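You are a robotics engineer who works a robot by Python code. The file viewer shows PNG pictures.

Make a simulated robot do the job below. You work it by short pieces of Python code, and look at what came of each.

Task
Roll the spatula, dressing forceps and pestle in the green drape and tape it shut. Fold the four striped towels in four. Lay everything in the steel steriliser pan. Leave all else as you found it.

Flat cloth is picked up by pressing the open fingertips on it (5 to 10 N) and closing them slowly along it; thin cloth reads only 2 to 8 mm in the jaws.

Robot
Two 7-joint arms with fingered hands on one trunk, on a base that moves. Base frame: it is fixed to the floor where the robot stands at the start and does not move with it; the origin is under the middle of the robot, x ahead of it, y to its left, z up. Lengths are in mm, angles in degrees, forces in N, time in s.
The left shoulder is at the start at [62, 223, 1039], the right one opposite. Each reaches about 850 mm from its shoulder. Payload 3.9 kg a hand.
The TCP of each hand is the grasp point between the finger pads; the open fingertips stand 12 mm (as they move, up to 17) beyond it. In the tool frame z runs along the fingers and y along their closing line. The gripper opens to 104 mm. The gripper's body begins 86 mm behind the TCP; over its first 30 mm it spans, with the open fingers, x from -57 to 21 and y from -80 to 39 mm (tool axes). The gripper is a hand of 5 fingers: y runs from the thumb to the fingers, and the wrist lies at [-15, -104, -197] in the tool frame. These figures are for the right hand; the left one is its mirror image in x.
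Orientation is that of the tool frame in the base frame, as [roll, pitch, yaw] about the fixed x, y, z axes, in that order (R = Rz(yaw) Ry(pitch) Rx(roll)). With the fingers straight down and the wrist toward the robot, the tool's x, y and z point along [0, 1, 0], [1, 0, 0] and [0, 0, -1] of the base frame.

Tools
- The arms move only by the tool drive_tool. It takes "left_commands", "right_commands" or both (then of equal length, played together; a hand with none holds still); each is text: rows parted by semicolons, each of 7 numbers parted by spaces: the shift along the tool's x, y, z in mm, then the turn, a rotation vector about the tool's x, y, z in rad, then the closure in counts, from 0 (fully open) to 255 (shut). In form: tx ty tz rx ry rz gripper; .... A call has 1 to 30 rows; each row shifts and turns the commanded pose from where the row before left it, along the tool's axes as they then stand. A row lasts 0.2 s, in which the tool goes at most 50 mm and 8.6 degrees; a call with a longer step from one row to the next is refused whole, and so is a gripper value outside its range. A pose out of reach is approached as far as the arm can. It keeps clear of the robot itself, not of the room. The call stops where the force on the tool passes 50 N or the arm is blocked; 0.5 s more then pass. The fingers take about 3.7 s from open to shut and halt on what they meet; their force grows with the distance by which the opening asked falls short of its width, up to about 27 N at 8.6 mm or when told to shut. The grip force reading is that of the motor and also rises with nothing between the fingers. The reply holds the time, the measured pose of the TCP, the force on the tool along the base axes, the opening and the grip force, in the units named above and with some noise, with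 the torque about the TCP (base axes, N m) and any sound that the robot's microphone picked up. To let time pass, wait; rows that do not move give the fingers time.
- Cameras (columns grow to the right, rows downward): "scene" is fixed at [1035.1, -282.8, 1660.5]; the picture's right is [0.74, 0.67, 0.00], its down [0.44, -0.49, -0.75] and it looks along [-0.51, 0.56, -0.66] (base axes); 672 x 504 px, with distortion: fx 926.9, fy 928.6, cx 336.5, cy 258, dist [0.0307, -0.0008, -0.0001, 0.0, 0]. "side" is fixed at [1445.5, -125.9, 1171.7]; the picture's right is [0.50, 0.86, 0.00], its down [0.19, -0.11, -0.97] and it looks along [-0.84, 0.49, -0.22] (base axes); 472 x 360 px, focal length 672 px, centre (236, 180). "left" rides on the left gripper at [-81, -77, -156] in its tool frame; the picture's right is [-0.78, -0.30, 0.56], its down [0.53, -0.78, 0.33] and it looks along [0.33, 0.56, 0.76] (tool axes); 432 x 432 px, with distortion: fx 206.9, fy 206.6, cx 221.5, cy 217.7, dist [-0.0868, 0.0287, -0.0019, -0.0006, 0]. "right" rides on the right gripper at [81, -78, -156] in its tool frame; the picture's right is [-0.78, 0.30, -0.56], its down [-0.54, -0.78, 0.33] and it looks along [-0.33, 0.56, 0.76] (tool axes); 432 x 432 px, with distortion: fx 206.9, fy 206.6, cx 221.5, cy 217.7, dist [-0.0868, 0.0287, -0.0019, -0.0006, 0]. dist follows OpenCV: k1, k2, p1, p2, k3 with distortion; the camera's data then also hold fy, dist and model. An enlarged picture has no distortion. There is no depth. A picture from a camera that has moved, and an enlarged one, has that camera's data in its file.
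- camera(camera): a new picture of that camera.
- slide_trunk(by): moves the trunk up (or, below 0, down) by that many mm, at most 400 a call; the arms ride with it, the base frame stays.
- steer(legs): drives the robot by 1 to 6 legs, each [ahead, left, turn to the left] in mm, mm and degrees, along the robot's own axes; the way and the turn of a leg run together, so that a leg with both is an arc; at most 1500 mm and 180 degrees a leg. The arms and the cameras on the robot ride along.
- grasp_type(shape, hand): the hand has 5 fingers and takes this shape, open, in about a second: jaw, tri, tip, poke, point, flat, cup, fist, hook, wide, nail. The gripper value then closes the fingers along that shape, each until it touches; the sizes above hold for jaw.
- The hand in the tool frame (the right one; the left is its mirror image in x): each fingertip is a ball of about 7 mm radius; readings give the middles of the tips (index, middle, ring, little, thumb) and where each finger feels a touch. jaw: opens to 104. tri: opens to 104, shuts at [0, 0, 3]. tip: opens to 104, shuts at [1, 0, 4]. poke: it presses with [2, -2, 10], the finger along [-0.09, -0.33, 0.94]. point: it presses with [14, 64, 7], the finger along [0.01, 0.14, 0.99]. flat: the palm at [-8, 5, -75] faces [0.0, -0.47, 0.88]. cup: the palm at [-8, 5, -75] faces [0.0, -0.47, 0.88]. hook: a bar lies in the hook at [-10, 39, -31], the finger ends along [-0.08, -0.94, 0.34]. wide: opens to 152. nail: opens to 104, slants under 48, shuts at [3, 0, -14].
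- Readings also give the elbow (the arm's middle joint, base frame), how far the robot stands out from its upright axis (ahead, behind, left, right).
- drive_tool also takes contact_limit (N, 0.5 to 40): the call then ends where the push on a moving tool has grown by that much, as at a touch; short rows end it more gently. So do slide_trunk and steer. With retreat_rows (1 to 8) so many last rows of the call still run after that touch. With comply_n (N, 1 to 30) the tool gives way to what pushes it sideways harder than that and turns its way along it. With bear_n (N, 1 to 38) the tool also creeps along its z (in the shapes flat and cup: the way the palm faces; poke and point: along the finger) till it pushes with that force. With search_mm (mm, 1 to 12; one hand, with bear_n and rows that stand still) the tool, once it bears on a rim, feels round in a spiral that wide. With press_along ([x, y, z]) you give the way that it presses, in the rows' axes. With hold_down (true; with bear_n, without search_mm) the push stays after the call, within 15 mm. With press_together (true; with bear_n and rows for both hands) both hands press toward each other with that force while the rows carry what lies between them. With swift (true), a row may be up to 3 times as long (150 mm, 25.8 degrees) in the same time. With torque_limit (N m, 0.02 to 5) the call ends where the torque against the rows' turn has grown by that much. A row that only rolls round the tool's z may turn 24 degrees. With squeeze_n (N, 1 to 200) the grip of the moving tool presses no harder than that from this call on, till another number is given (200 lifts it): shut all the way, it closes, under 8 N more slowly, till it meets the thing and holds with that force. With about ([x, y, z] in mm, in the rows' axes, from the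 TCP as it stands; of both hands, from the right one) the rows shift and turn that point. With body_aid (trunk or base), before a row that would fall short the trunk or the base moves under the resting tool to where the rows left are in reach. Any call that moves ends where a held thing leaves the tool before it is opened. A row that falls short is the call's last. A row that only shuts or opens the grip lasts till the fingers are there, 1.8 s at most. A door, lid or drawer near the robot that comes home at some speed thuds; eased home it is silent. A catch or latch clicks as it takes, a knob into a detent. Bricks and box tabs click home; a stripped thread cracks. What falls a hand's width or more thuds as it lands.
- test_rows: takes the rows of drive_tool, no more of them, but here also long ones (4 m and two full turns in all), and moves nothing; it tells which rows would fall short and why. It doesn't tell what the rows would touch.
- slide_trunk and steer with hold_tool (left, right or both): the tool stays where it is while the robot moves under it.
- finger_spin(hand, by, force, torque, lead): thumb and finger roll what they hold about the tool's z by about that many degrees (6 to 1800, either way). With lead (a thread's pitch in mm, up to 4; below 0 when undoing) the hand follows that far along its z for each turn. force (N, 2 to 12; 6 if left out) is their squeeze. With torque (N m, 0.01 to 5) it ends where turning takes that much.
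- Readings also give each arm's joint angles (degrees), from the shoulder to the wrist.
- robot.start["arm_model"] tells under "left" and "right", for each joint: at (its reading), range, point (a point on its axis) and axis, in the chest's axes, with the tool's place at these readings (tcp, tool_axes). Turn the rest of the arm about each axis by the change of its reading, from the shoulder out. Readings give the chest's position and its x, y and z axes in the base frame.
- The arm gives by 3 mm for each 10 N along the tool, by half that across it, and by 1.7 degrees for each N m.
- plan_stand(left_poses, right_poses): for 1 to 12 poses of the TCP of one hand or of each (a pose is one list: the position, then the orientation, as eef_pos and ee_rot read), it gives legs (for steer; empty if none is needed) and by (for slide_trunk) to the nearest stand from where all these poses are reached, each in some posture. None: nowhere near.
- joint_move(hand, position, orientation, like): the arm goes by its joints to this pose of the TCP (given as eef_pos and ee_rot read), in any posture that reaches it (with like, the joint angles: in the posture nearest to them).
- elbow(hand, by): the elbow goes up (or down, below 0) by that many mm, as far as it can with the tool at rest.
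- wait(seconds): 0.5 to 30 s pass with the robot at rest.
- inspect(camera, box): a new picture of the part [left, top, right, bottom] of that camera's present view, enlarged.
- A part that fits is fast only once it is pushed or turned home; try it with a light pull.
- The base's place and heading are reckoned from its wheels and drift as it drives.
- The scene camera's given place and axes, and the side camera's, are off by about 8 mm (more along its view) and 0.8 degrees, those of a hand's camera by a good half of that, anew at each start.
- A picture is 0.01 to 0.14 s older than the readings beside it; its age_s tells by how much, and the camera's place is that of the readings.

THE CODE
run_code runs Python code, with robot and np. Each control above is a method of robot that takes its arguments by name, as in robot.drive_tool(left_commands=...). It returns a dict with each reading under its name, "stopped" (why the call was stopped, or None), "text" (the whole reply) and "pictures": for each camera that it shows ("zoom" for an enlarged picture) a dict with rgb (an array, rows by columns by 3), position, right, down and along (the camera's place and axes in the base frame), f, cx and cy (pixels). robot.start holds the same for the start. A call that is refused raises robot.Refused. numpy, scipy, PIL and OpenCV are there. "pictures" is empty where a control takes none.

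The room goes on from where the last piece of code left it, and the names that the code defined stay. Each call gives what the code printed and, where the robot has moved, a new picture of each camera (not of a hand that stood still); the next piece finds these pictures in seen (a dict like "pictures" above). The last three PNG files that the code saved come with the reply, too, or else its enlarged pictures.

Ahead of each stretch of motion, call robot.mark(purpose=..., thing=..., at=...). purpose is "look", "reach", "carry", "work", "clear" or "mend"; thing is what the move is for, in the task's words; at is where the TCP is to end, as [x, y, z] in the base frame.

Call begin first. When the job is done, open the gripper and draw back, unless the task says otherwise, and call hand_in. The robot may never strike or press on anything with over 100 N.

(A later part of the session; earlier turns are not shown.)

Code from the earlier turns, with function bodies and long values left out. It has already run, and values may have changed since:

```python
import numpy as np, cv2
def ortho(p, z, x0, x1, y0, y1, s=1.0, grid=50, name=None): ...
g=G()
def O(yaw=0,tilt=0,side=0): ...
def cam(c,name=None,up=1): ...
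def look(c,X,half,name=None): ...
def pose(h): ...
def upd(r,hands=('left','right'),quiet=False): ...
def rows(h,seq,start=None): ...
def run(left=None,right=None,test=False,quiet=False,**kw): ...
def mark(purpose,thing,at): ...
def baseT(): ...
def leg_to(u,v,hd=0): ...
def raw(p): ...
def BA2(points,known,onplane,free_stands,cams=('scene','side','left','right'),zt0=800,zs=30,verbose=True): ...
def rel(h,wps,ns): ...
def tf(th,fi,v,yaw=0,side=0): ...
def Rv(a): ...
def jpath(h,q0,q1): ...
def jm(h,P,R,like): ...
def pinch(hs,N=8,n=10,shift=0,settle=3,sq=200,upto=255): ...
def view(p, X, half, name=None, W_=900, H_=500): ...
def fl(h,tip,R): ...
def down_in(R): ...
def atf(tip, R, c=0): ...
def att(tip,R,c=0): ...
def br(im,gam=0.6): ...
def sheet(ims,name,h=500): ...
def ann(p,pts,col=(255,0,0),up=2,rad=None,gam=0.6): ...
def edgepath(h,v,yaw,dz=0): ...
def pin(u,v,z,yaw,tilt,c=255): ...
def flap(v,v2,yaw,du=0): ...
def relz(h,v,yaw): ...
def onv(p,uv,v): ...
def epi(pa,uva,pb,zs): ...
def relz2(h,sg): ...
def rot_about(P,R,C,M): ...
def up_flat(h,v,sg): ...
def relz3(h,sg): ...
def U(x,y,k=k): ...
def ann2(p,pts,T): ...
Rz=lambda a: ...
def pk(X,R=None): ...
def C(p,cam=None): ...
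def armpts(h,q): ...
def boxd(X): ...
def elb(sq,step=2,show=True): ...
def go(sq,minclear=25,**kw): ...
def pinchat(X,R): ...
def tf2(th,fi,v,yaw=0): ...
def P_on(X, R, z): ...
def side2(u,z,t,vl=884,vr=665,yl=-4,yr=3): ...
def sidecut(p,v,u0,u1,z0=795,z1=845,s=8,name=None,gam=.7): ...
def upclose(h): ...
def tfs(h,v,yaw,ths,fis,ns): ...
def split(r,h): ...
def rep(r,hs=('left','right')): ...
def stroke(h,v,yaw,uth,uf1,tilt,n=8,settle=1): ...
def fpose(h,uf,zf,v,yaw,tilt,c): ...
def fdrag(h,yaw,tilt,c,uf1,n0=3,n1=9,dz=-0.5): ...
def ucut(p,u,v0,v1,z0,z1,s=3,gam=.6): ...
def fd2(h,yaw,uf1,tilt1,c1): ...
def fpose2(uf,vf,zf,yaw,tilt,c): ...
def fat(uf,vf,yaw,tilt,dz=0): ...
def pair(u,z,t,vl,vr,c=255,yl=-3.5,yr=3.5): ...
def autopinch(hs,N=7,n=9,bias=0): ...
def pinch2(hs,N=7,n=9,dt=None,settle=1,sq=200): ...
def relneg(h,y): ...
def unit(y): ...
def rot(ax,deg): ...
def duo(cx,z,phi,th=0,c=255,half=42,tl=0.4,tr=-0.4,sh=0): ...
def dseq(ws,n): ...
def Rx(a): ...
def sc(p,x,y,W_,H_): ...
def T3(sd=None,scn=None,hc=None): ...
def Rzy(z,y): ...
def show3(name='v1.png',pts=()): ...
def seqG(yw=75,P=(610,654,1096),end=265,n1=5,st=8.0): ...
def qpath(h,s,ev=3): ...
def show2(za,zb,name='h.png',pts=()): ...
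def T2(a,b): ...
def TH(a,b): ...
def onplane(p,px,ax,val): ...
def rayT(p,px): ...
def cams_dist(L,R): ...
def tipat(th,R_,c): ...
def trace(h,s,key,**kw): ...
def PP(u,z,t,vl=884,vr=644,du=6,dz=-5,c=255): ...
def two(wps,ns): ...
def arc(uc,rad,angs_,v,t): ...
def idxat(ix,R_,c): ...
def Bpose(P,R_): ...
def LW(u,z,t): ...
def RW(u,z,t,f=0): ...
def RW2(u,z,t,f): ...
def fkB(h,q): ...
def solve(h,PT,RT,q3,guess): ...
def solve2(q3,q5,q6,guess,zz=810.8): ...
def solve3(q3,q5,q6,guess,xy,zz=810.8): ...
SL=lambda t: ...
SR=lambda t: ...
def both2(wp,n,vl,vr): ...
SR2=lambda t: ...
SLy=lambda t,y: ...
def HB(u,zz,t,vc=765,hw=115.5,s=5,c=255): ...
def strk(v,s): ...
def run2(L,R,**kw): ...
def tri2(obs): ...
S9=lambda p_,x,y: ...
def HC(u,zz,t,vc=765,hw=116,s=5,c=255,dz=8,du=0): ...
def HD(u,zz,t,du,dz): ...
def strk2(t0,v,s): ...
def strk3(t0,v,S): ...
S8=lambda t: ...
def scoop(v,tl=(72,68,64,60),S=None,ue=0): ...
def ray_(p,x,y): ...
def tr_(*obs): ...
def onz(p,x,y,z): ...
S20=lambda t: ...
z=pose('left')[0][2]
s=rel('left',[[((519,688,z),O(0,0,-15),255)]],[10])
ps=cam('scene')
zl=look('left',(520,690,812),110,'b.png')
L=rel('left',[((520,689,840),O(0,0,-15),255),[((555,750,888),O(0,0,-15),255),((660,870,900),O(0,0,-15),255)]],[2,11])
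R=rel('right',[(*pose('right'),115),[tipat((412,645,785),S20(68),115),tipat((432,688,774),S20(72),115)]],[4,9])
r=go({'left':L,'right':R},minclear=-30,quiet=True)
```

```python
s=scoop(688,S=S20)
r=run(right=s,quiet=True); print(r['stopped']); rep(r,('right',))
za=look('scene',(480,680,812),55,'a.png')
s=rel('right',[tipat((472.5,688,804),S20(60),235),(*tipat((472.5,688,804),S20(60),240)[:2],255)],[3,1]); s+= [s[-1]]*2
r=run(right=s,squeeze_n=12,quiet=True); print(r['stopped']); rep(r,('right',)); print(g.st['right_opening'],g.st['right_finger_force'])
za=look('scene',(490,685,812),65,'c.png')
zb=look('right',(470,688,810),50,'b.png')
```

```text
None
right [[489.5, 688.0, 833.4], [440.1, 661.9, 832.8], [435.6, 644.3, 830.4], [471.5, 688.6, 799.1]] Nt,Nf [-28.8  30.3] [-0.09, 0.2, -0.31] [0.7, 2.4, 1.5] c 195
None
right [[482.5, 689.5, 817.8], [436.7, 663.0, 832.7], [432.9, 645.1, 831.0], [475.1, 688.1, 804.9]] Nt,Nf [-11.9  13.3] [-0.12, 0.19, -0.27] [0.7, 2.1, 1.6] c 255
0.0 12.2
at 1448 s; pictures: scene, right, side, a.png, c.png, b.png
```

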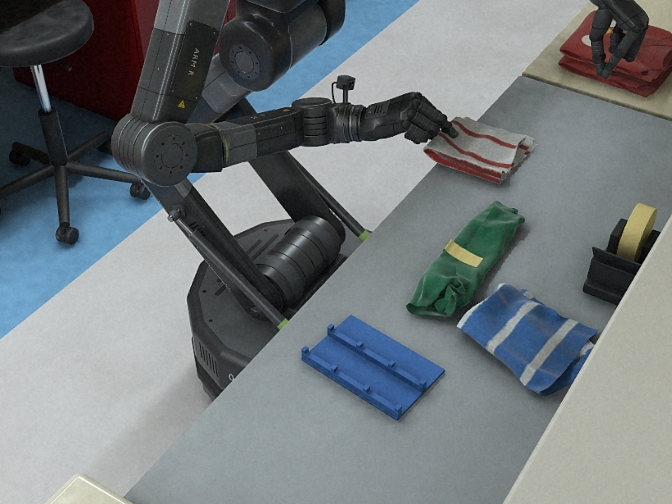

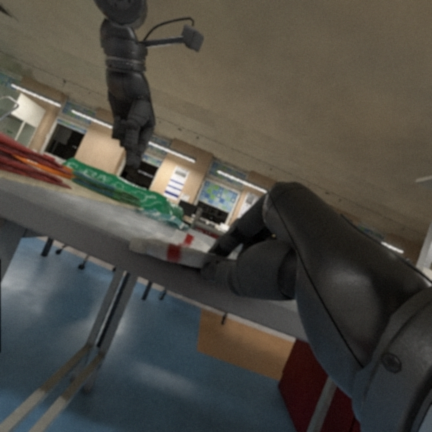

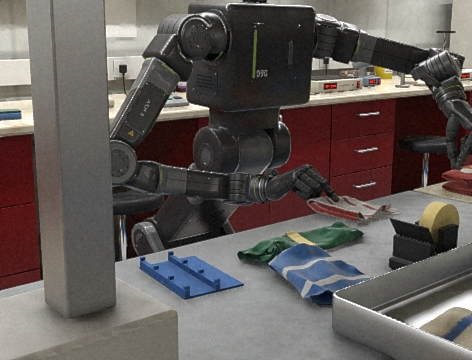

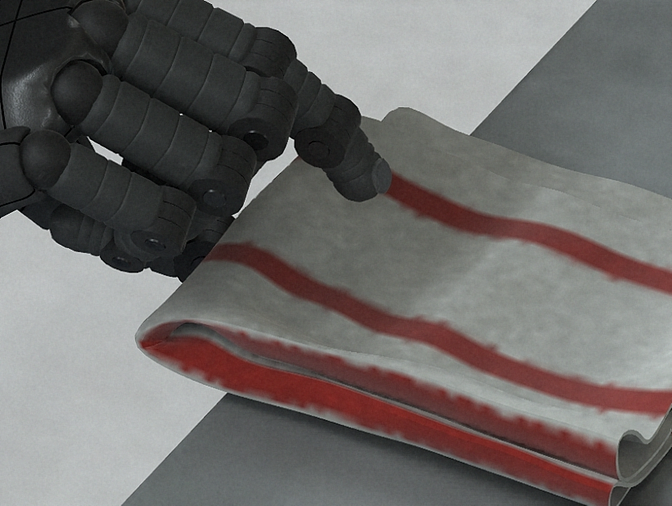

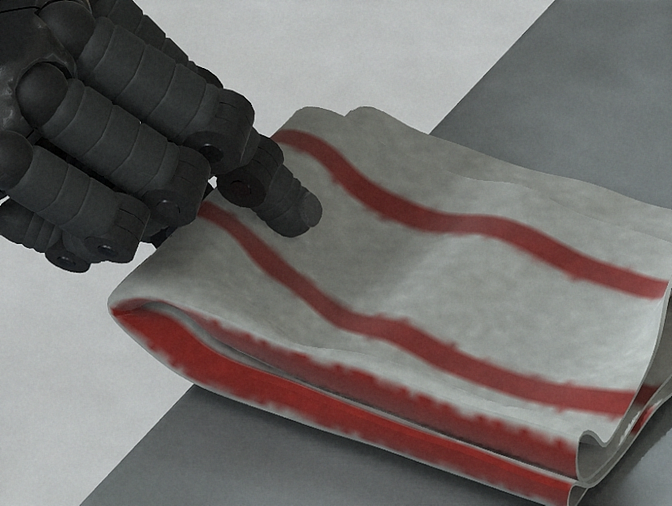

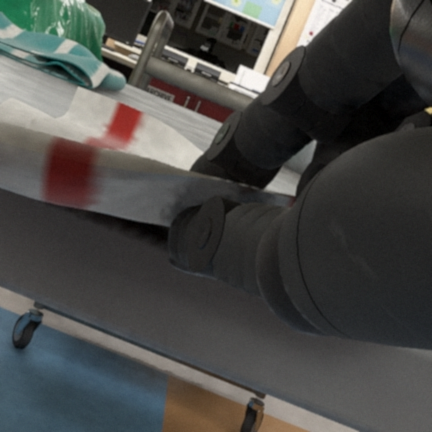

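```python
mark('carry','white towel',(988,465,827))
s=rel('right',[[((495,688,850),S20(58),255),((545,686,915),S20(52),255),((600,668,985),S20(45),255),((660,600,1050),S20(38),255),((705,545,1075),S20(34),255)]],[22])
r=go({'right':s},minclear=-30,quiet=True); print(r['stopped']); rep(r,('right',)); print(g.st['right_opening'],g.st['right_finger_force'])
zb=look('right',(700,545,1000),110,'b.png')
zc=look('side',(705,545,1010),110,'c.png')
```

```text
right arm clearance 147 at row 4 [311. 606. 899.] | end elbow [ 323.  254. 1068.] q [ 60.  60. -47. 119.  37. -50.  62.] ikerr 0.0
None
right [[711.2, 548.6, 1074.1], [674.0, 515.8, 1116.7], [671.4, 498.5, 1116.1], [700.2, 546.0, 1066.2]] Nt,Nf [-17.8  18.4] [-0.15, 0.12, -0.17] [0.5, 1.4, 0.6] c 255
0.0 12.3
at 1454 s; pictures: scene, right, side, b.png, c.png
```

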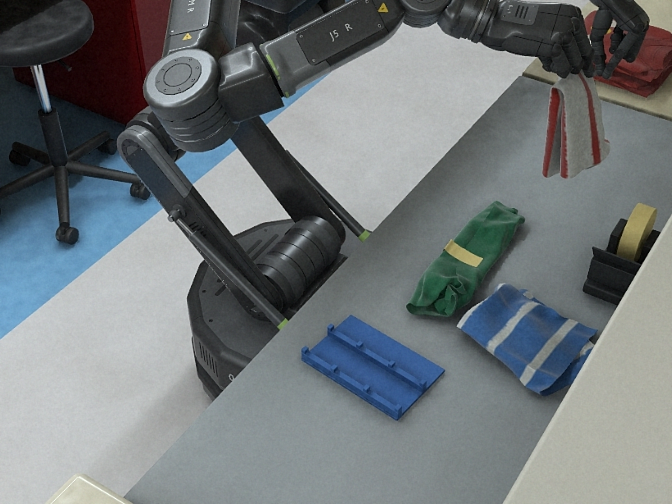

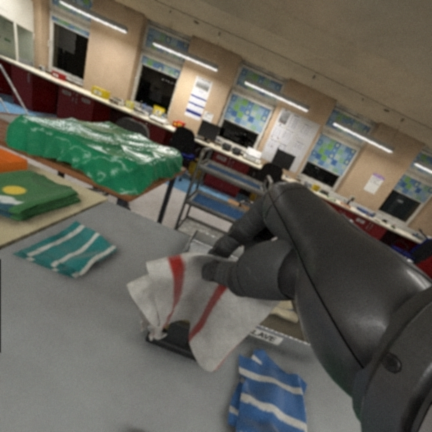

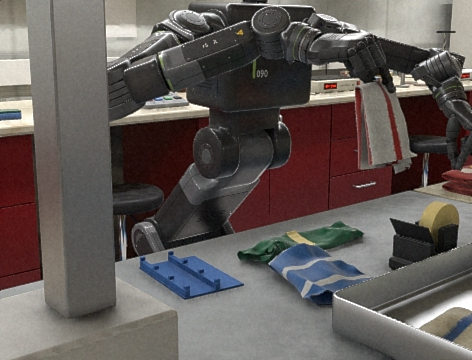

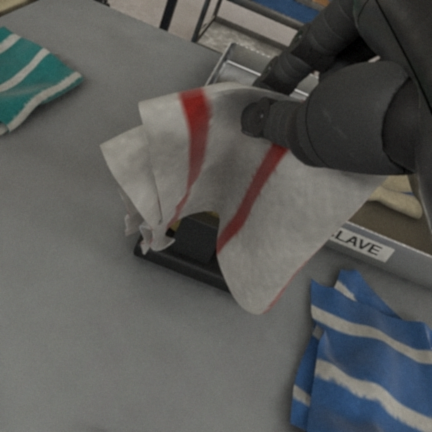

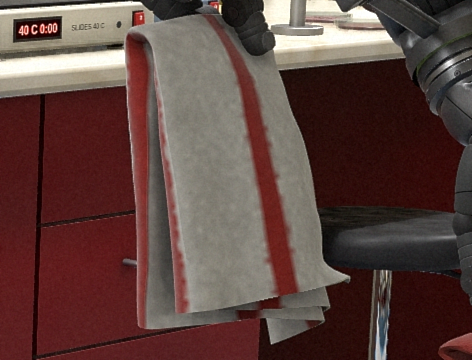

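```python
r=robot.steer(legs=[leg_to(315,650,0)]); upd(r); print(r['stopped'],baseT())
s=rel('right',[[((980,452,1058),S20(31),255),((1075,464,1015),S20(29),255),((1130,470,966),S20(28),255)]],[14])
r=go({'right':s},minclear=-30,quiet=True); print(r['stopped']); rep(r,('right',)); print(g.st['right_opening'],g.st['right_finger_force'])
zb=look('right',(1125,470,890),110,'b.png')
za=look('left',(1110,470,870),130,'a.png')
```

```text
t 1456.5 stopped: None
  left [831.3 766.8 896.6] ang [  0.1  -0.  -15. ] F [0.2 0.3 0.9] open 0.0 ff 3.3 q [73, 45, -78, 110, 47, -65, 74]
  right [ 876.   442.8 1075.6] ang [ 0.3 34.1 20.2] F [0.7 1.5 0.6] open 0.0 ff 11.7 q [59, 60, -45, 119, 37, -50, 61]
   stops so far 1
None (array([313.3, 653.8]), np.float64(-0.4016955464348558))
right arm clearance 186 at row 6 [ 585.  231. 1052.] | end elbow [ 652.  358. 1076.] q [ 77.  15. -51.  30.  70. -26.  -0.] ikerr 0.0
None
right [[1137.2, 472.6, 964.9], [1104.3, 440.0, 1011.1], [1101.7, 422.7, 1010.9], [1125.5, 470.0, 958.2]] Nt,Nf [-33.3  34.2] [-0.17, 0.14, -0.15] [0.4, 1.3, 0.9] c 255
0.0 11.8
at 1461 s; pictures: scene, right, left, side, b.png, a.png
```

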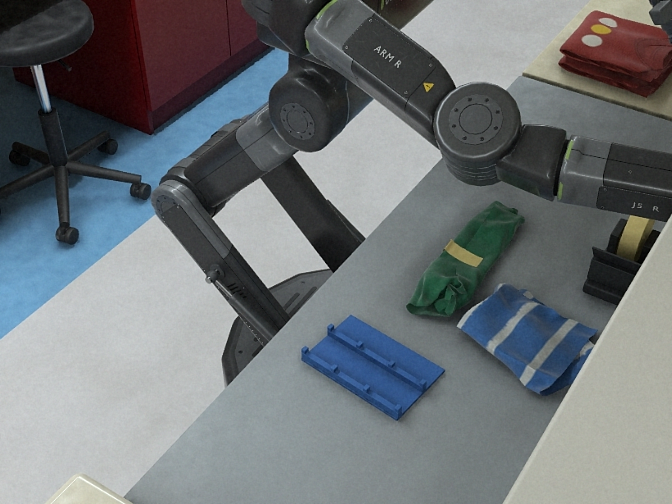

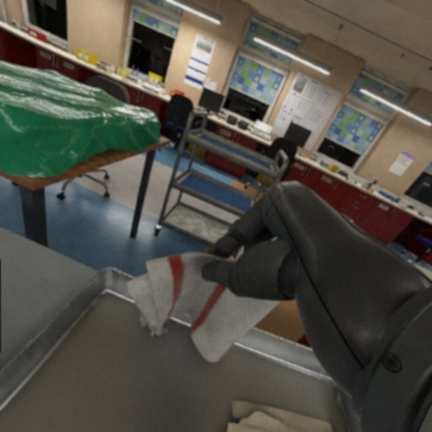

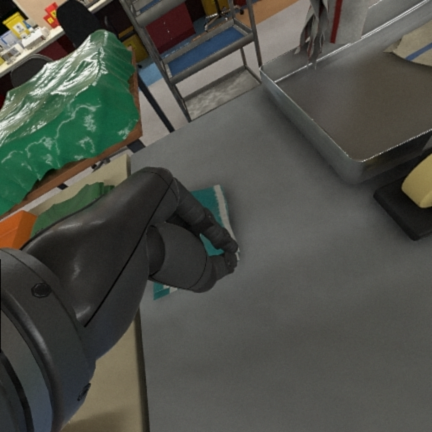

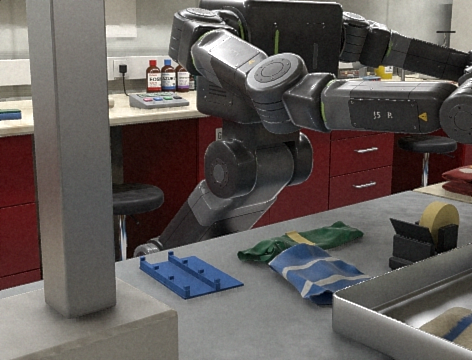

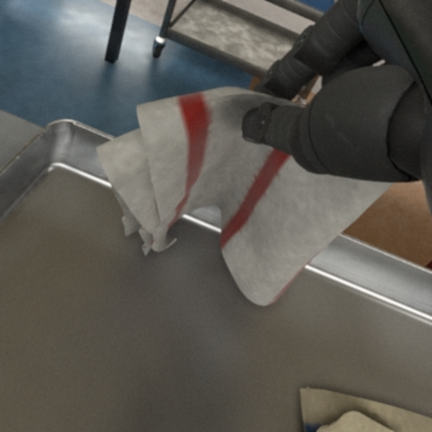

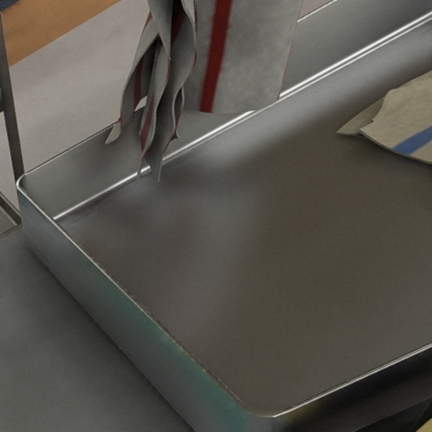

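```python
for a_ in [(147,254),(160,250),(262,305),(126,235),(222,250),(195,208)]:
    print(a_,[ (b_,*tr_((zb,*a_),(za,*b_))) for b_ in [(157,182),(138,178),(275,103),(106,144),(205,112),(172,140)] if tr_((zb,*a_),(za,*b_))[1]<6])
print('beige far left',onz(za,337,132,805),onz(zb,301,389,805),'pan corner',onz(za,55,220,804),onz(zb,57,165,804))
```

```text
(147, 254) [((157, 182), array([1127.,  498.,  821.]), np.float64(1.3)), ((205, 112), array([1095.,  493.,  872.]), np.float64(4.0)), ((172, 140), array([1110.,  497.,  853.]), np.float64(2.2))]
(160, 250) [((157, 182), array([1136.,  491.,  815.]), np.float64(1.8)), ((205, 112), array([1101.,  488.,  868.]), np.float64(3.7)), ((172, 140), array([1118.,  492.,  848.]), np.float64(2.7))]
(262, 305) [((275, 103), array([1111.,  423.,  841.]), np.float64(0.3))]
(126, 235) [((138, 178), array([1127.,  514.,  832.]), np.float64(0.9)), ((172, 140), array([1106.,  507.,  861.]), np.float64(4.4))]
(222, 250) [((205, 112), array([1133.,  457.,  845.]), np.float64(3.3))]
(195, 208) [((138, 178), array([1186.,  478.,  795.]), np.float64(1.4)), ((172, 140), array([1154.,  476.,  833.]), np.float64(4.6))]
beige far left [1099.  378.  805.] [1094.  382.  805.] pan corner [1179.  559.  804.] [1171.  584.  804.]
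at 1461 s; pictures: none, as the robot has not moved
```

```python
for P_,t_ in [((987,475,827),22),((968,475,833),22),((953,475,855),21)]:
    Rr=S20(t_); print(P_,'wrist',(np.array(P_)+Rr@np.array([-15,-104,-197])).round(),'cam',(np.array(P_)+Rr@np.array([81,-78,-156])).round(),'body',(np.array(P_)+Rr@np.array([21,-80,-116])).round(),(np.array(P_)+Rr@np.array([-57,-80,-86])).round())
s=rel('right',[[((1129,473,949),S20(28),255),((1113,475,939),S20(28),255),((1083,475,930),S20(28),255),((1053,475,917),S20(28),255),((1031,475,901),S20(28),255)]],[12])
r=go({'right':s},minclear=-30,quiet=True); print(r['stopped']); rep(r,('right',))
zb=look('right',(1075,475,850),110,'b.png')
za=look('left',(1075,475,840),110,'a.png')
```

```text
(987, 475, 827) wrist [823. 394. 955.] cam [849. 498. 959.] body [869. 455. 905.] [890. 392. 854.]
(968, 475, 833) wrist [804. 394. 961.] cam [830. 498. 965.] body [850. 455. 911.] [871. 392. 860.]
(953, 475, 855) wrist [791. 394. 986.] cam [818. 498. 990.] body [837. 455. 935.] [856. 392. 884.]
right arm clearance 122 at row 11 [578. 270. 988.] | end elbow [578. 270. 988.] q [ 56.  31. -49.  72.  36. -31.  39.] ikerr 0.0
None
right [[1037.6, 478.0, 900.1], [1005.2, 445.6, 946.8], [1002.4, 428.3, 946.5], [1025.8, 475.5, 893.6]] Nt,Nf [-33.3  34.2] [-0.16, 0.13, -0.15] [0.3, 1.3, 0.9] c 255
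at 1465 s; pictures: scene, right, side, b.png, a.png
```

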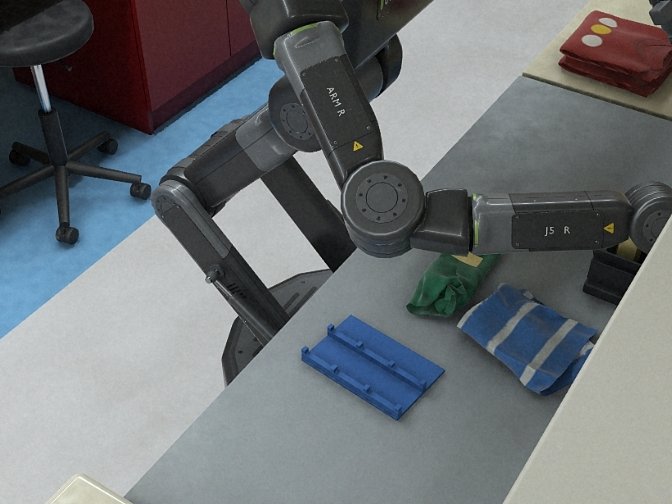

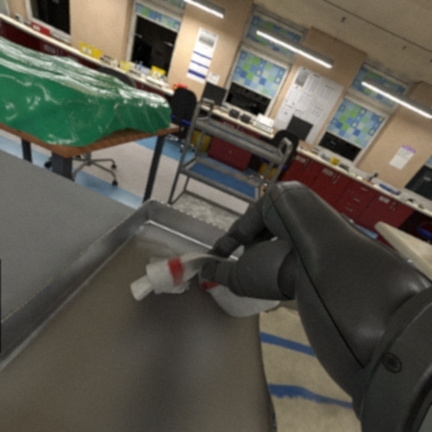

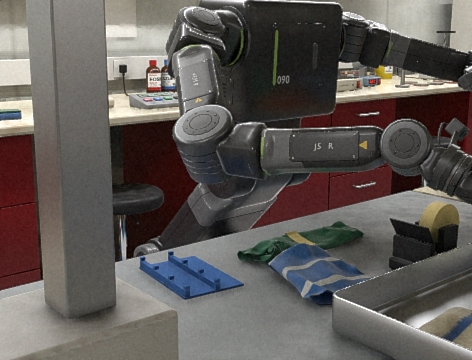

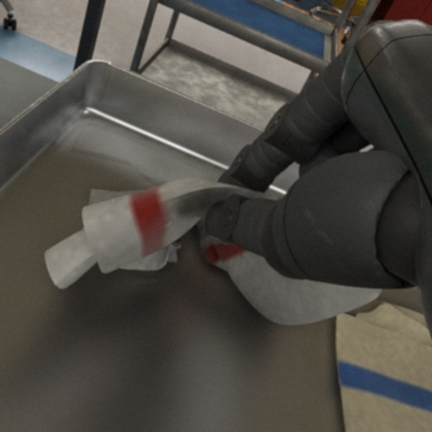

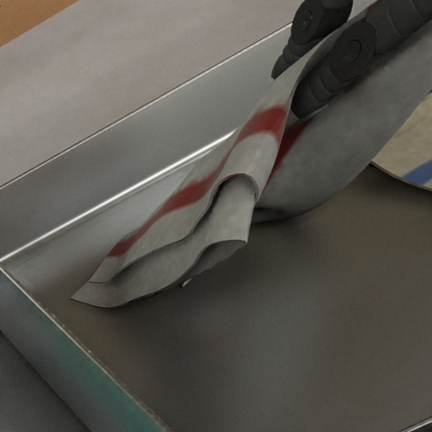

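```python
zb=look('right',(1090,520,812),50,'b.png')
za=look('left',(1090,520,812),50,'a.png')
```

```text
at 1465 s; pictures: b.png, a.png
```

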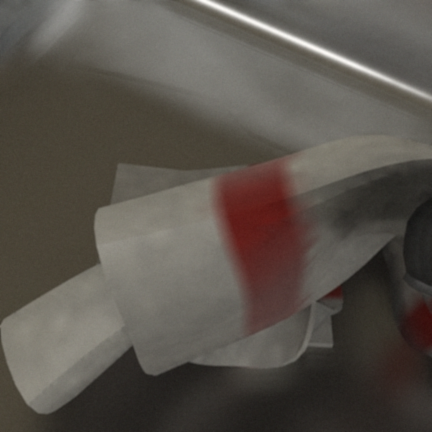

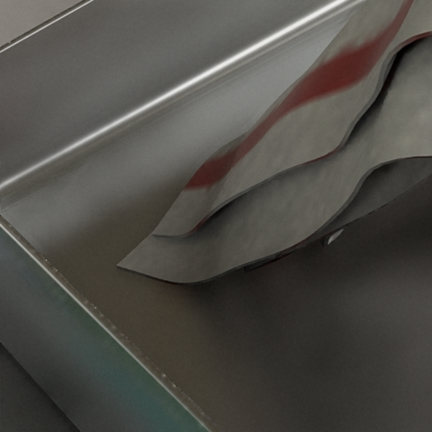

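```python
print('tuck tip',tr_((zb,333,347),(za,328,243)))
print('L2 corner',tr_((zb,118,164),(za,117,266)))
print('fold pt',tr_((zb,190,362),(za,245,270)))
print(onz(zb,333,347,803),onz(zb,340,295,803),onz(zb,290,365,803),onz(zb,190,362,803))
print(onz(za,245,270,803),onz(za,290,255,803),onz(za,328,243,803))
zb=look('right',(1100,450,812),70,'b.png')
za=look('left',(1100,450,812),70,'a.png')
```

```text
tuck tip (array([1084.,  482.,  788.]), np.float64(1.2))
L2 corner (array([1099.,  548.,  807.]), np.float64(1.1))
fold pt (array([1069.,  515.,  796.]), np.float64(7.5))
[1073.  483.  803.] [1088.  486.  803.] [1064.  491.  803.] [1055.  511.  803.]
[1072.  519.  803.] [1068.  506.  803.] [1064.  496.  803.]
at 1465 s; pictures: b.png, a.png
```

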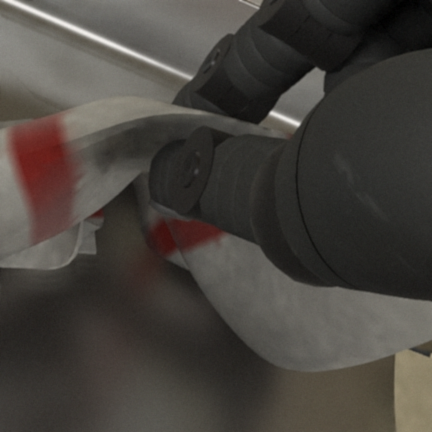

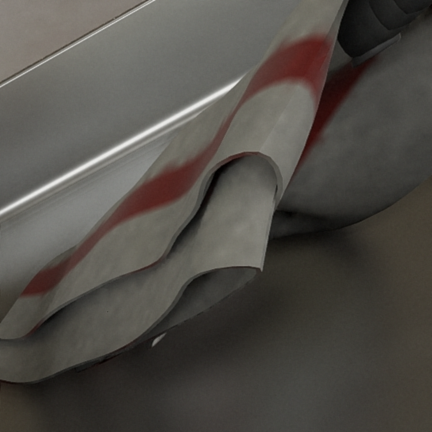

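```python
mark('mend','white towel',(1065,472,918))
s=rel('right',[[((1065,488,945),S20(28),255),((1105,510,968),S20(28),255),((1128,522,960),S20(28),255)]],[10])
r=go({'right':s},minclear=-30,quiet=True); print(r['stopped'])
za=look('left',(1120,530,840),70,'c.png')
s=rel('right',[[((1128,516,946),S20(28),255),((1118,492,935),S20(28),255),((1100,473,927),S20(28),255),((1072,470,919),S20(28),255)]],[11])
r=go({'right':s},minclear=-30,quiet=True); print(r['stopped']); rep(r,('right',))
zb=look('right',(1105,480,825),85,'b.png')
za=look('left',(1105,480,825),85,'a.png')
```

```text
right arm clearance 126 at row 0 [582. 271. 992.] | end elbow [ 656.  373. 1076.] q [ 78.  12. -60.  33.  62. -23.  16.] ikerr 0.0
None
right arm clearance 150 at row 10 [ 608.  292. 1016.] | end elbow [ 608.  292. 1016.] q [ 64.  27. -52.  59.  47. -27.  29.] ikerr 0.0
None
right [[1079.2, 473.5, 917.5], [1046.4, 440.8, 963.7], [1043.7, 423.5, 963.4], [1067.4, 471.0, 910.8]] Nt,Nf [-29.1  29.9] [-0.14, 0.12, -0.11] [0.5, 1.1, 0.8] c 255
at 1471 s; pictures: scene, right, side, c.png, b.png, a.png
```

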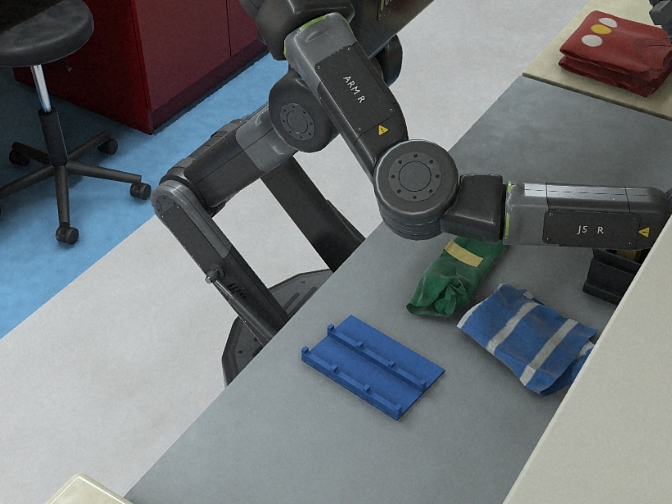

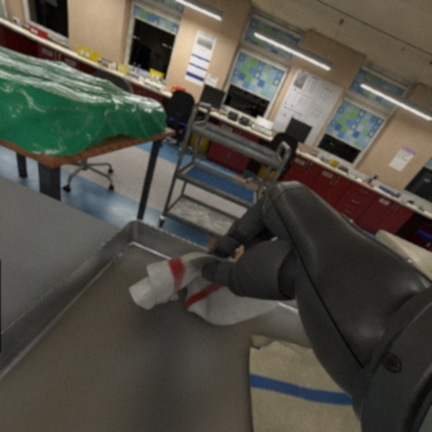

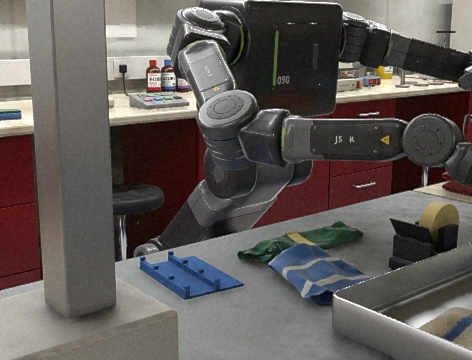

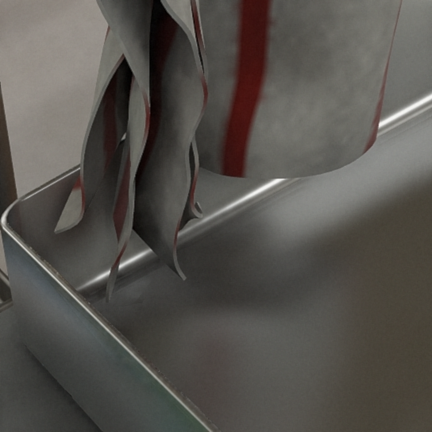

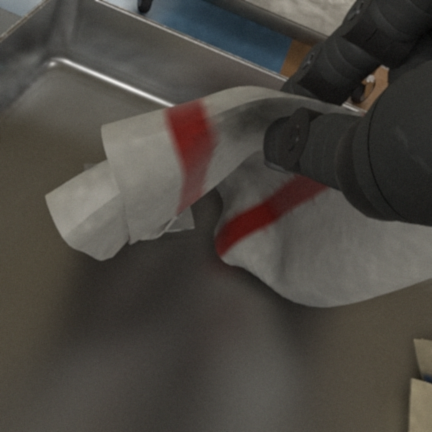

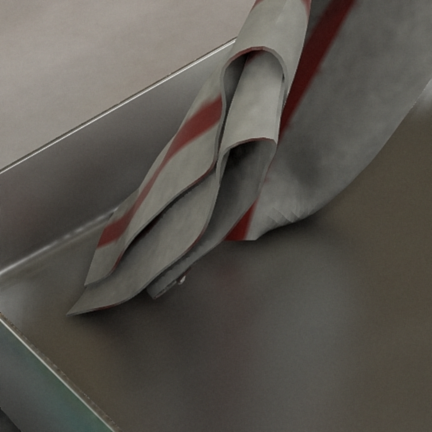

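```python
print(tr_((zb,193,229),(za,183,283)),onz(zb,193,229,803),onz(za,153,298,803),onz(za,68,315,803),onz(zb,130,243,803))
print('right leg',onz(zb,222,260,803),onz(zb,320,306,803),onz(za,250,240,803),onz(za,305,218,803))
zb=look('right',(1110,505,806),32,'b.png')
za=look('left',(1110,515,806),32,'a.png')
```

```text
(array([1114.,  487.,  795.]), np.float64(0.1)) [1108.  487.  803.] [1104.  508.  803.] [1124.  539.  803.] [1091.  509.  803.]
right leg [1098.  470.  803.] [1094.  424.  803.] [1107.  459.  803.] [1102.  437.  803.]
at 1471 s; pictures: b.png, a.png
```

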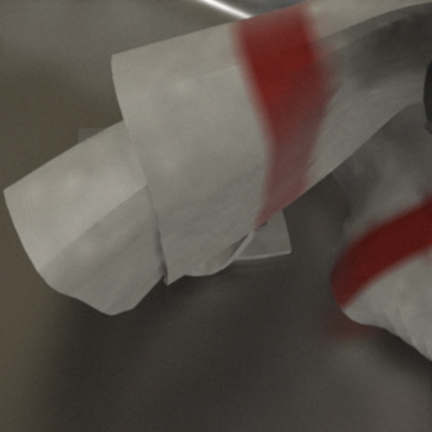

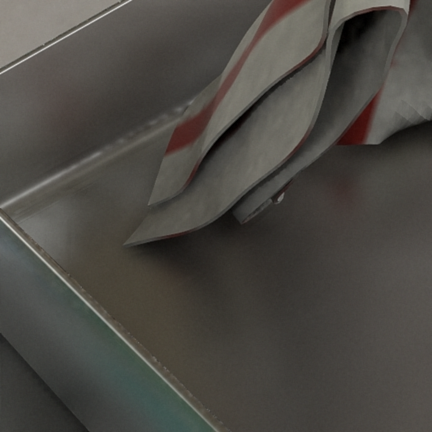

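```python
mark('carry','white towel',(988,474,840))
s=rel('right',[[((1045,471,908),S20(28),255),((1020,473,890),S20(27),255),((1000,474,865),S20(25),255),((990,474,845),S20(22),255)]],[12])
r=go({'right':s},minclear=-30,quiet=True); print(r['stopped']); rep(r,('right',))
zb=look('right',(1050,480,815),95,'b.png')
za=look('left',(1050,480,815),95,'a.png')
```

```text
right arm clearance 98 at row 11 [553. 261. 964.] | end elbow [553. 261. 964.] q [ 49.  33. -47.  77.  34. -34.  41.] ikerr 0.0
None
right [[995.8, 476.5, 842.2], [968.0, 443.9, 891.7], [965.3, 426.6, 891.7], [983.4, 474.0, 836.8]] Nt,Nf [-105.4  106.4] [-0.17, 0.14, -0.12] [0.4, 1.2, 1.0] c 255
at 1474 s; pictures: scene, right, side, b.png, a.png
```

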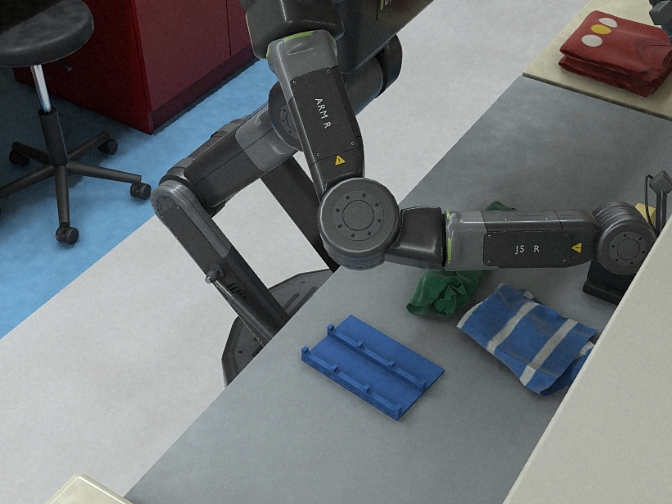

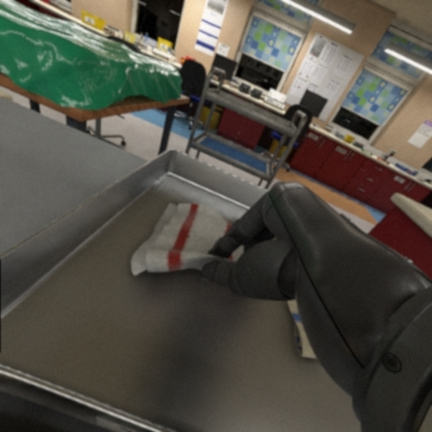

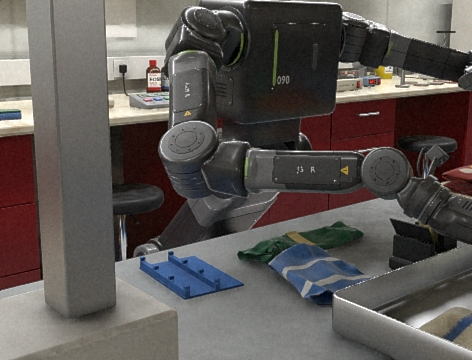

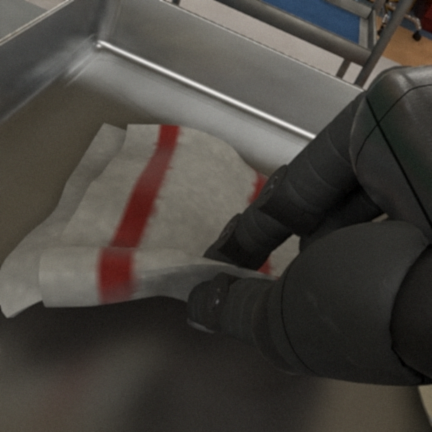

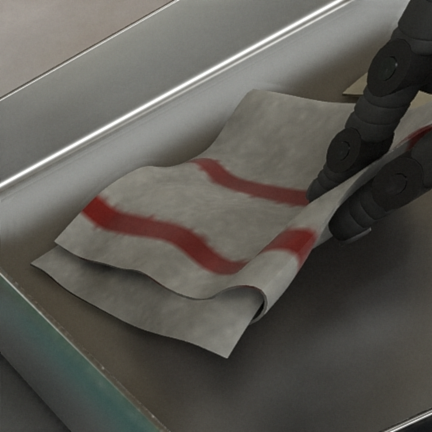

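```python
za=look('left',(1070,510,812),55,'a.png')
zb=look('right',(1075,500,812),55,'b.png')
ortho(zb,808,960,1150,380,580,s=4,grid=20,name='o1.png')
```

```text
at 1474 s; pictures: a.png, b.png, o1.png
```

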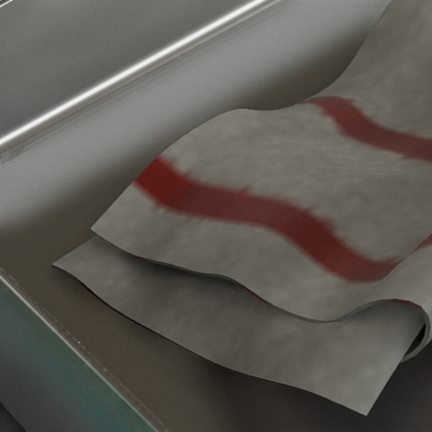

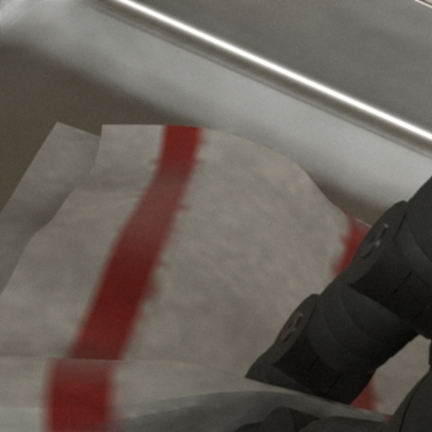

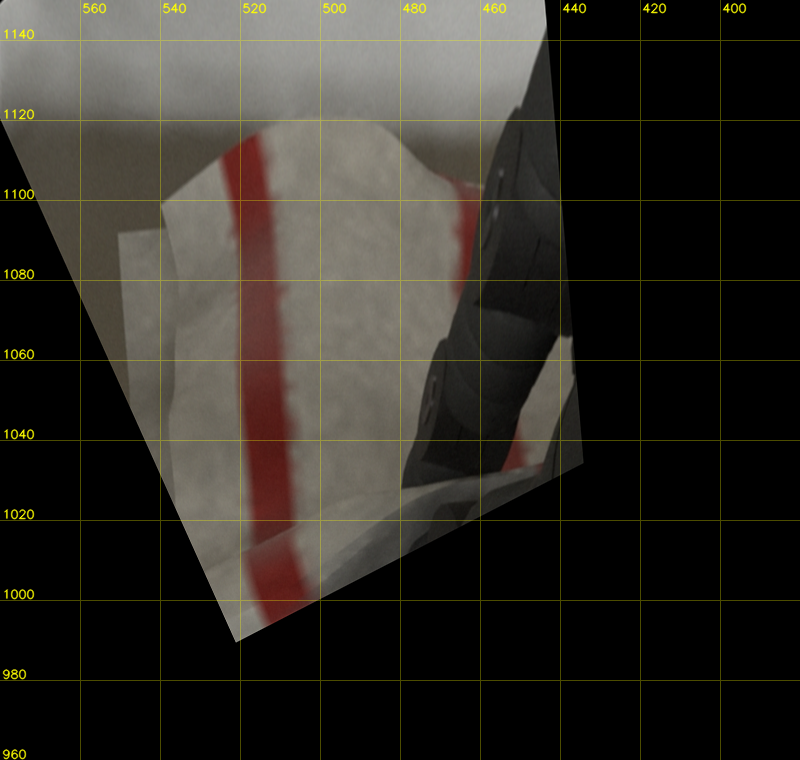

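```python
s=rel('right',[((989,474,829),S20(20),255)],[3])
run(right=s,quiet=True)
mark('clear','white towel',(955,474,930))
s=rel('right',[((987,474,829),S20(20),195),[((972,474,837),S20(19),170),((958,474,862),S20(18),160),((955,474,930),S20(16),150)]],[3,9])
r=run(right=s,quiet=True); print(r['stopped']); rep(r,('right',))
zb=look('right',(1040,474,810),100,'b.png')
za=look('left',(1040,480,810),95,'a.png')
ortho(cam('right'),808,900,1200,220,620,s=2.2,grid=25,name='o1.png')
```

```text
None
right [[982.3, 475.4, 934.1], [939.6, 449.5, 968.7], [935.8, 431.6, 970.2], [929.6, 474.6, 919.5]] Nt,Nf [ 3.3 -2.8] [-0.12, 0.08, -0.1] [0.3, 0.9, 0.5] c 150
at 1479 s; pictures: scene, right, side, b.png, a.png, o1.png
```

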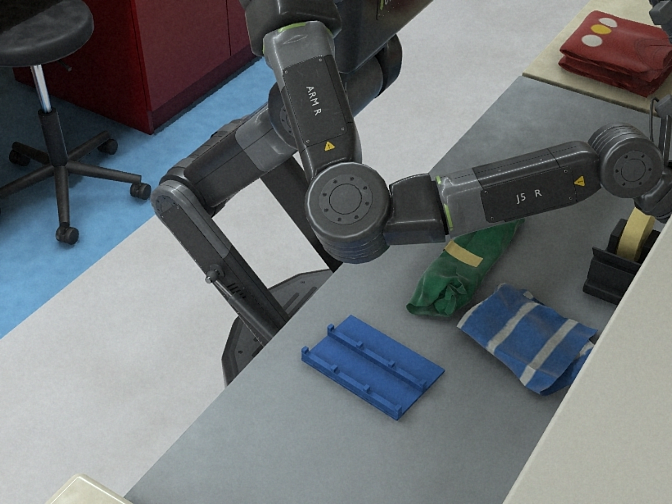

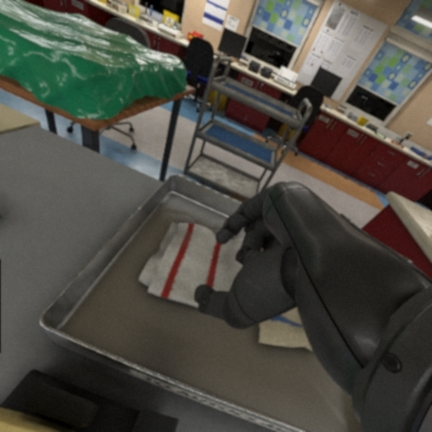

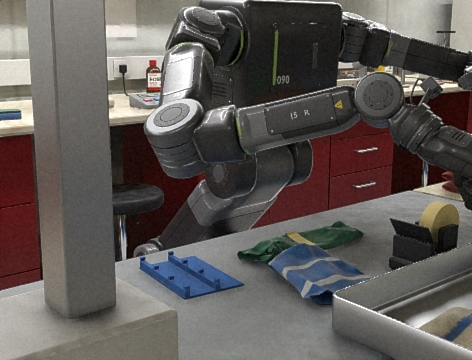

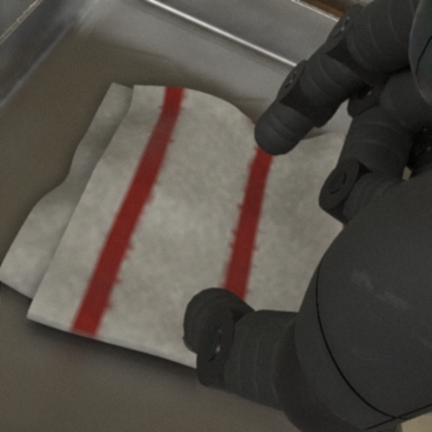

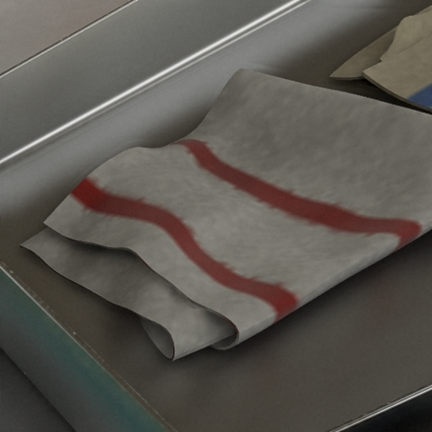

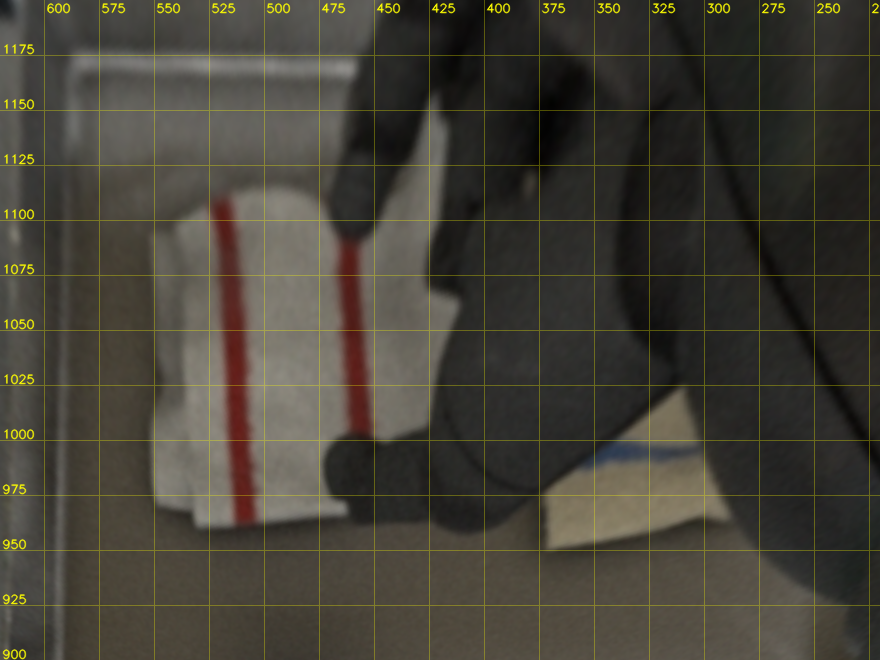

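```python
za=look('left',(1095,440,820),50,'a.png')
zb=look('right',(1110,430,825),50,'b.png')
print(za['position'],zb['position'])
```

```text
[ 751.6  733.8 1064.5] [ 838.   494.9 1072.7]
at 1479 s; pictures: a.png, b.png
```

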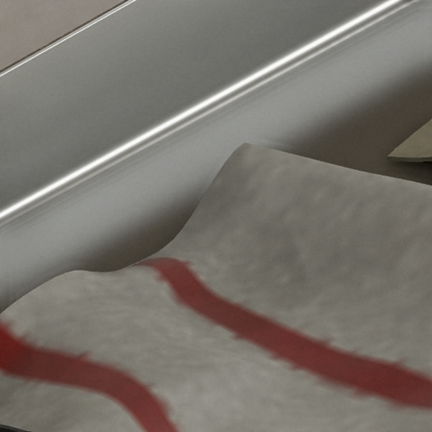

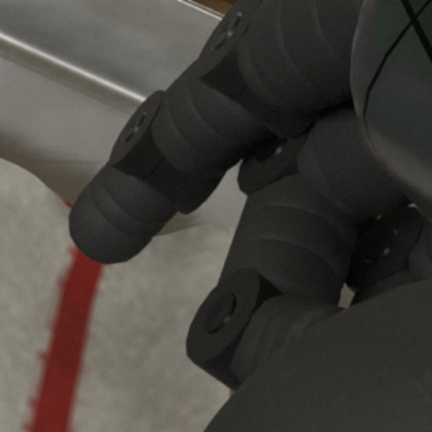

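```python
zb=look('right',(1040,474,810),100,'b.png')
za=look('left',(1040,480,810),95,'a.png')
print('L stripe end',tr_((zb,174,87),(za,80,186)))
print('R stripe end',tr_((zb,264,150),(za,186,143)))
print('L1 corner',tr_((zb,134,86),(za,44,223)))
print('L2 corner',tr_((zb,112,83),(za,20,244)))
print('L stripe spine',tr_((zb,85,333),(za,288,308)))
print('spine L1',tr_((zb,27,316),(za,236,340)))
for z in (810,820,830): print(z,onz(za,243,68,z),onz(za,140,146,z),onz(zb,225,100,z))
```

```text
L stripe end (array([1093.,  519.,  823.]), np.float64(0.6))
R stripe end (array([1086.,  463.,  817.]), np.float64(3.6))
L1 corner (array([1092.,  539.,  814.]), np.float64(1.1))
L2 corner (array([1094.,  551.,  808.]), np.float64(1.3))
L stripe spine (array([958., 507., 819.]), np.float64(1.2))
spine L1 (array([957., 529., 818.]), np.float64(1.2))
810 [1135.  400.  810.] [1118.  469.  810.] [1112.  491.  810.]
820 [1119.  413.  820.] [1104.  479.  820.] [1101.  491.  820.]
830 [1104.  426.  830.] [1089.  490.  830.] [1091.  491.  830.]
at 1479 s; pictures: b.png, a.png
```

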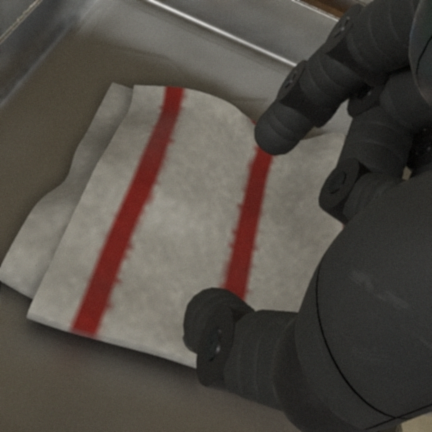

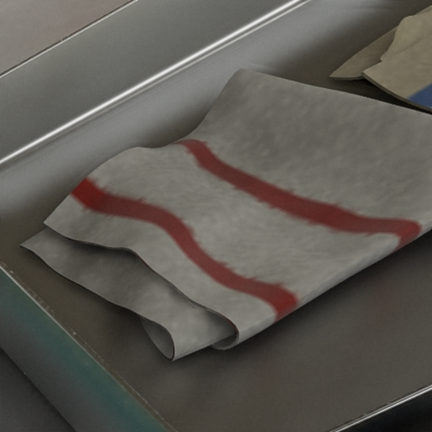

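```python
zl=look('left',(917,830,810),110,'a.png')
ortho(zl,810,800,1030,720,950,s=4,grid=20,name='o1.png')
try: zr=look('right',(917,837,810),100,'b.png')
except Exception as e: print(e)
```

```text
at 1479 s; pictures: a.png, o1.png, b.png
```

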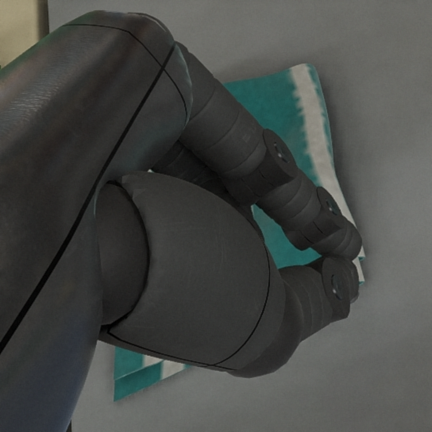

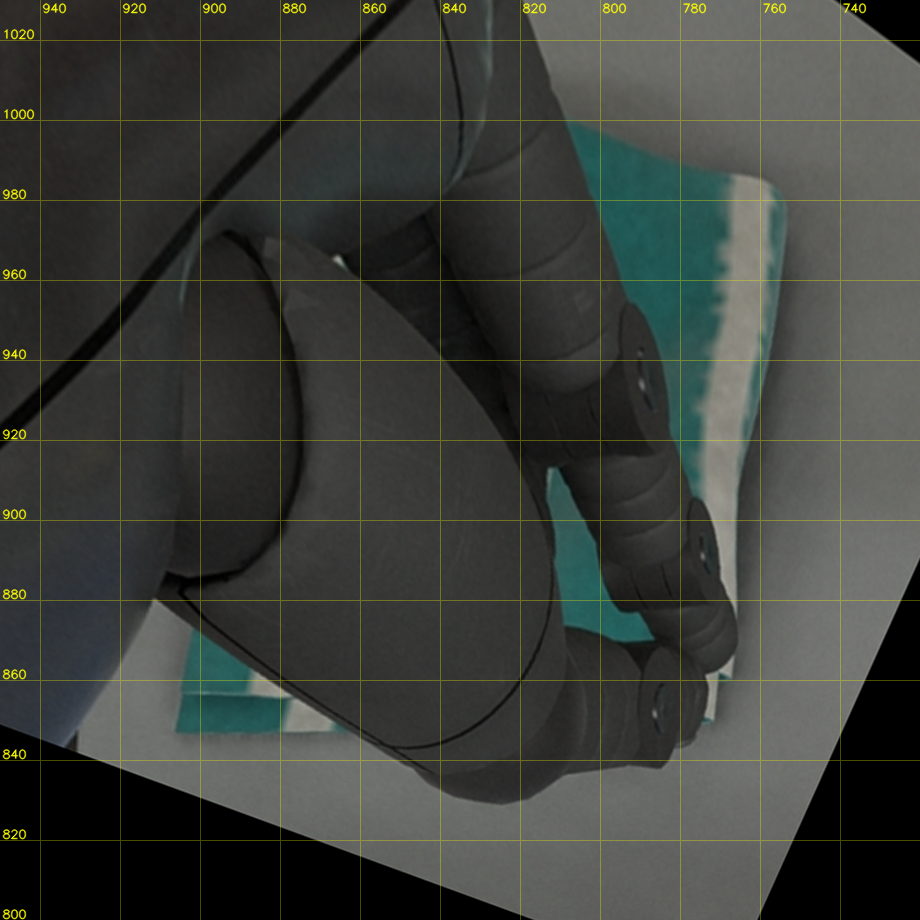

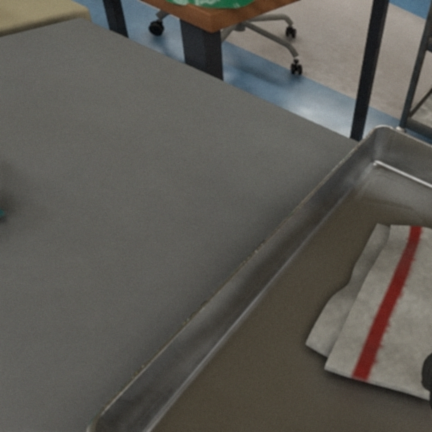

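```python
mark('reach','teal towel',(918,832,815))
L=rel('left',[[((885,810,875),O(0,0,-15),255),((918,832,826),O(0,0,-15),255)]],[12])
R=rel('right',[[((900,440,975),O(0,26,22),135),((820,400,965),O(0,38,26),115),((775,390,925),SR(45),115)]],[12])
print(cams_dist(L,R))
r=go({'left':L,'right':R},minclear=-30,quiet=True); print(r['stopped']); rep(r,('left','right'))
zb=look('right',(1040,420,830),130,'b.png')
za=look('left',(918,832,810),100,'a.png')
sl=rel('left',[[((860,800,815),O(-20,0,-15),255),((760,750,815),O(-55,0,-15),255),((640,705,815),O(-78,0,-15),255),((521,690,815),O(-84,0,-15),255)]],[26])
print(elb({'left':sl})); print(robot.test_rows(left_commands=rows('left',sl))['text'][:400])
```

```text
249.0
left arm clearance 146 at row 11 [ 563. 1068. 1012.] | end elbow [ 563. 1068. 1012.] q [ 58.  40. -61.  84.  49. -55.  47.] ikerr 0.0
right arm clearance 114 at row 11 [588. 273. 964.] | end elbow [310. 153. 973.] q [-13.  57.  -2. 121.  34.  -4.  40.] ikerr 0.0
None
left [[919.0, 827.2, 823.6], [912.2, 854.7, 875.0], [910.6, 872.9, 879.2], [909.2, 833.2, 823.7]] Nt,Nf [ 12.  -11.1] [0.06, 0.09, 0.0] [0.2, 0.0, 0.9] c 255
right [[802.4, 392.4, 948.7], [747.5, 358.0, 948.6], [745.9, 340.0, 945.5], [752.7, 391.4, 898.9]] Nt,Nf [10.4 -8.7] [-0.22, 0.2, -0.18] [0.5, 1.7, 1.7] c 115
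left arm clearance 114 at row 25 [ 507. 1095.  980.] | end elbow [ 507. 1095.  980.] q [ 46.  46. -74. 133.  70. -60.  -3.] ikerr 0.0
114.45105719948026
every row is in reach
left fingertips at the last pose, as now bent (base frame): [[396.0, 756.0, 811.0], [420.0, 769.0, 863.0], [437.0, 775.0, 867.0], [449.0, 780.0, 869.0], [399.0, 767.0, 812.0]]
at 1483 s; pictures: scene, right, left, side, b.png, a.png
```

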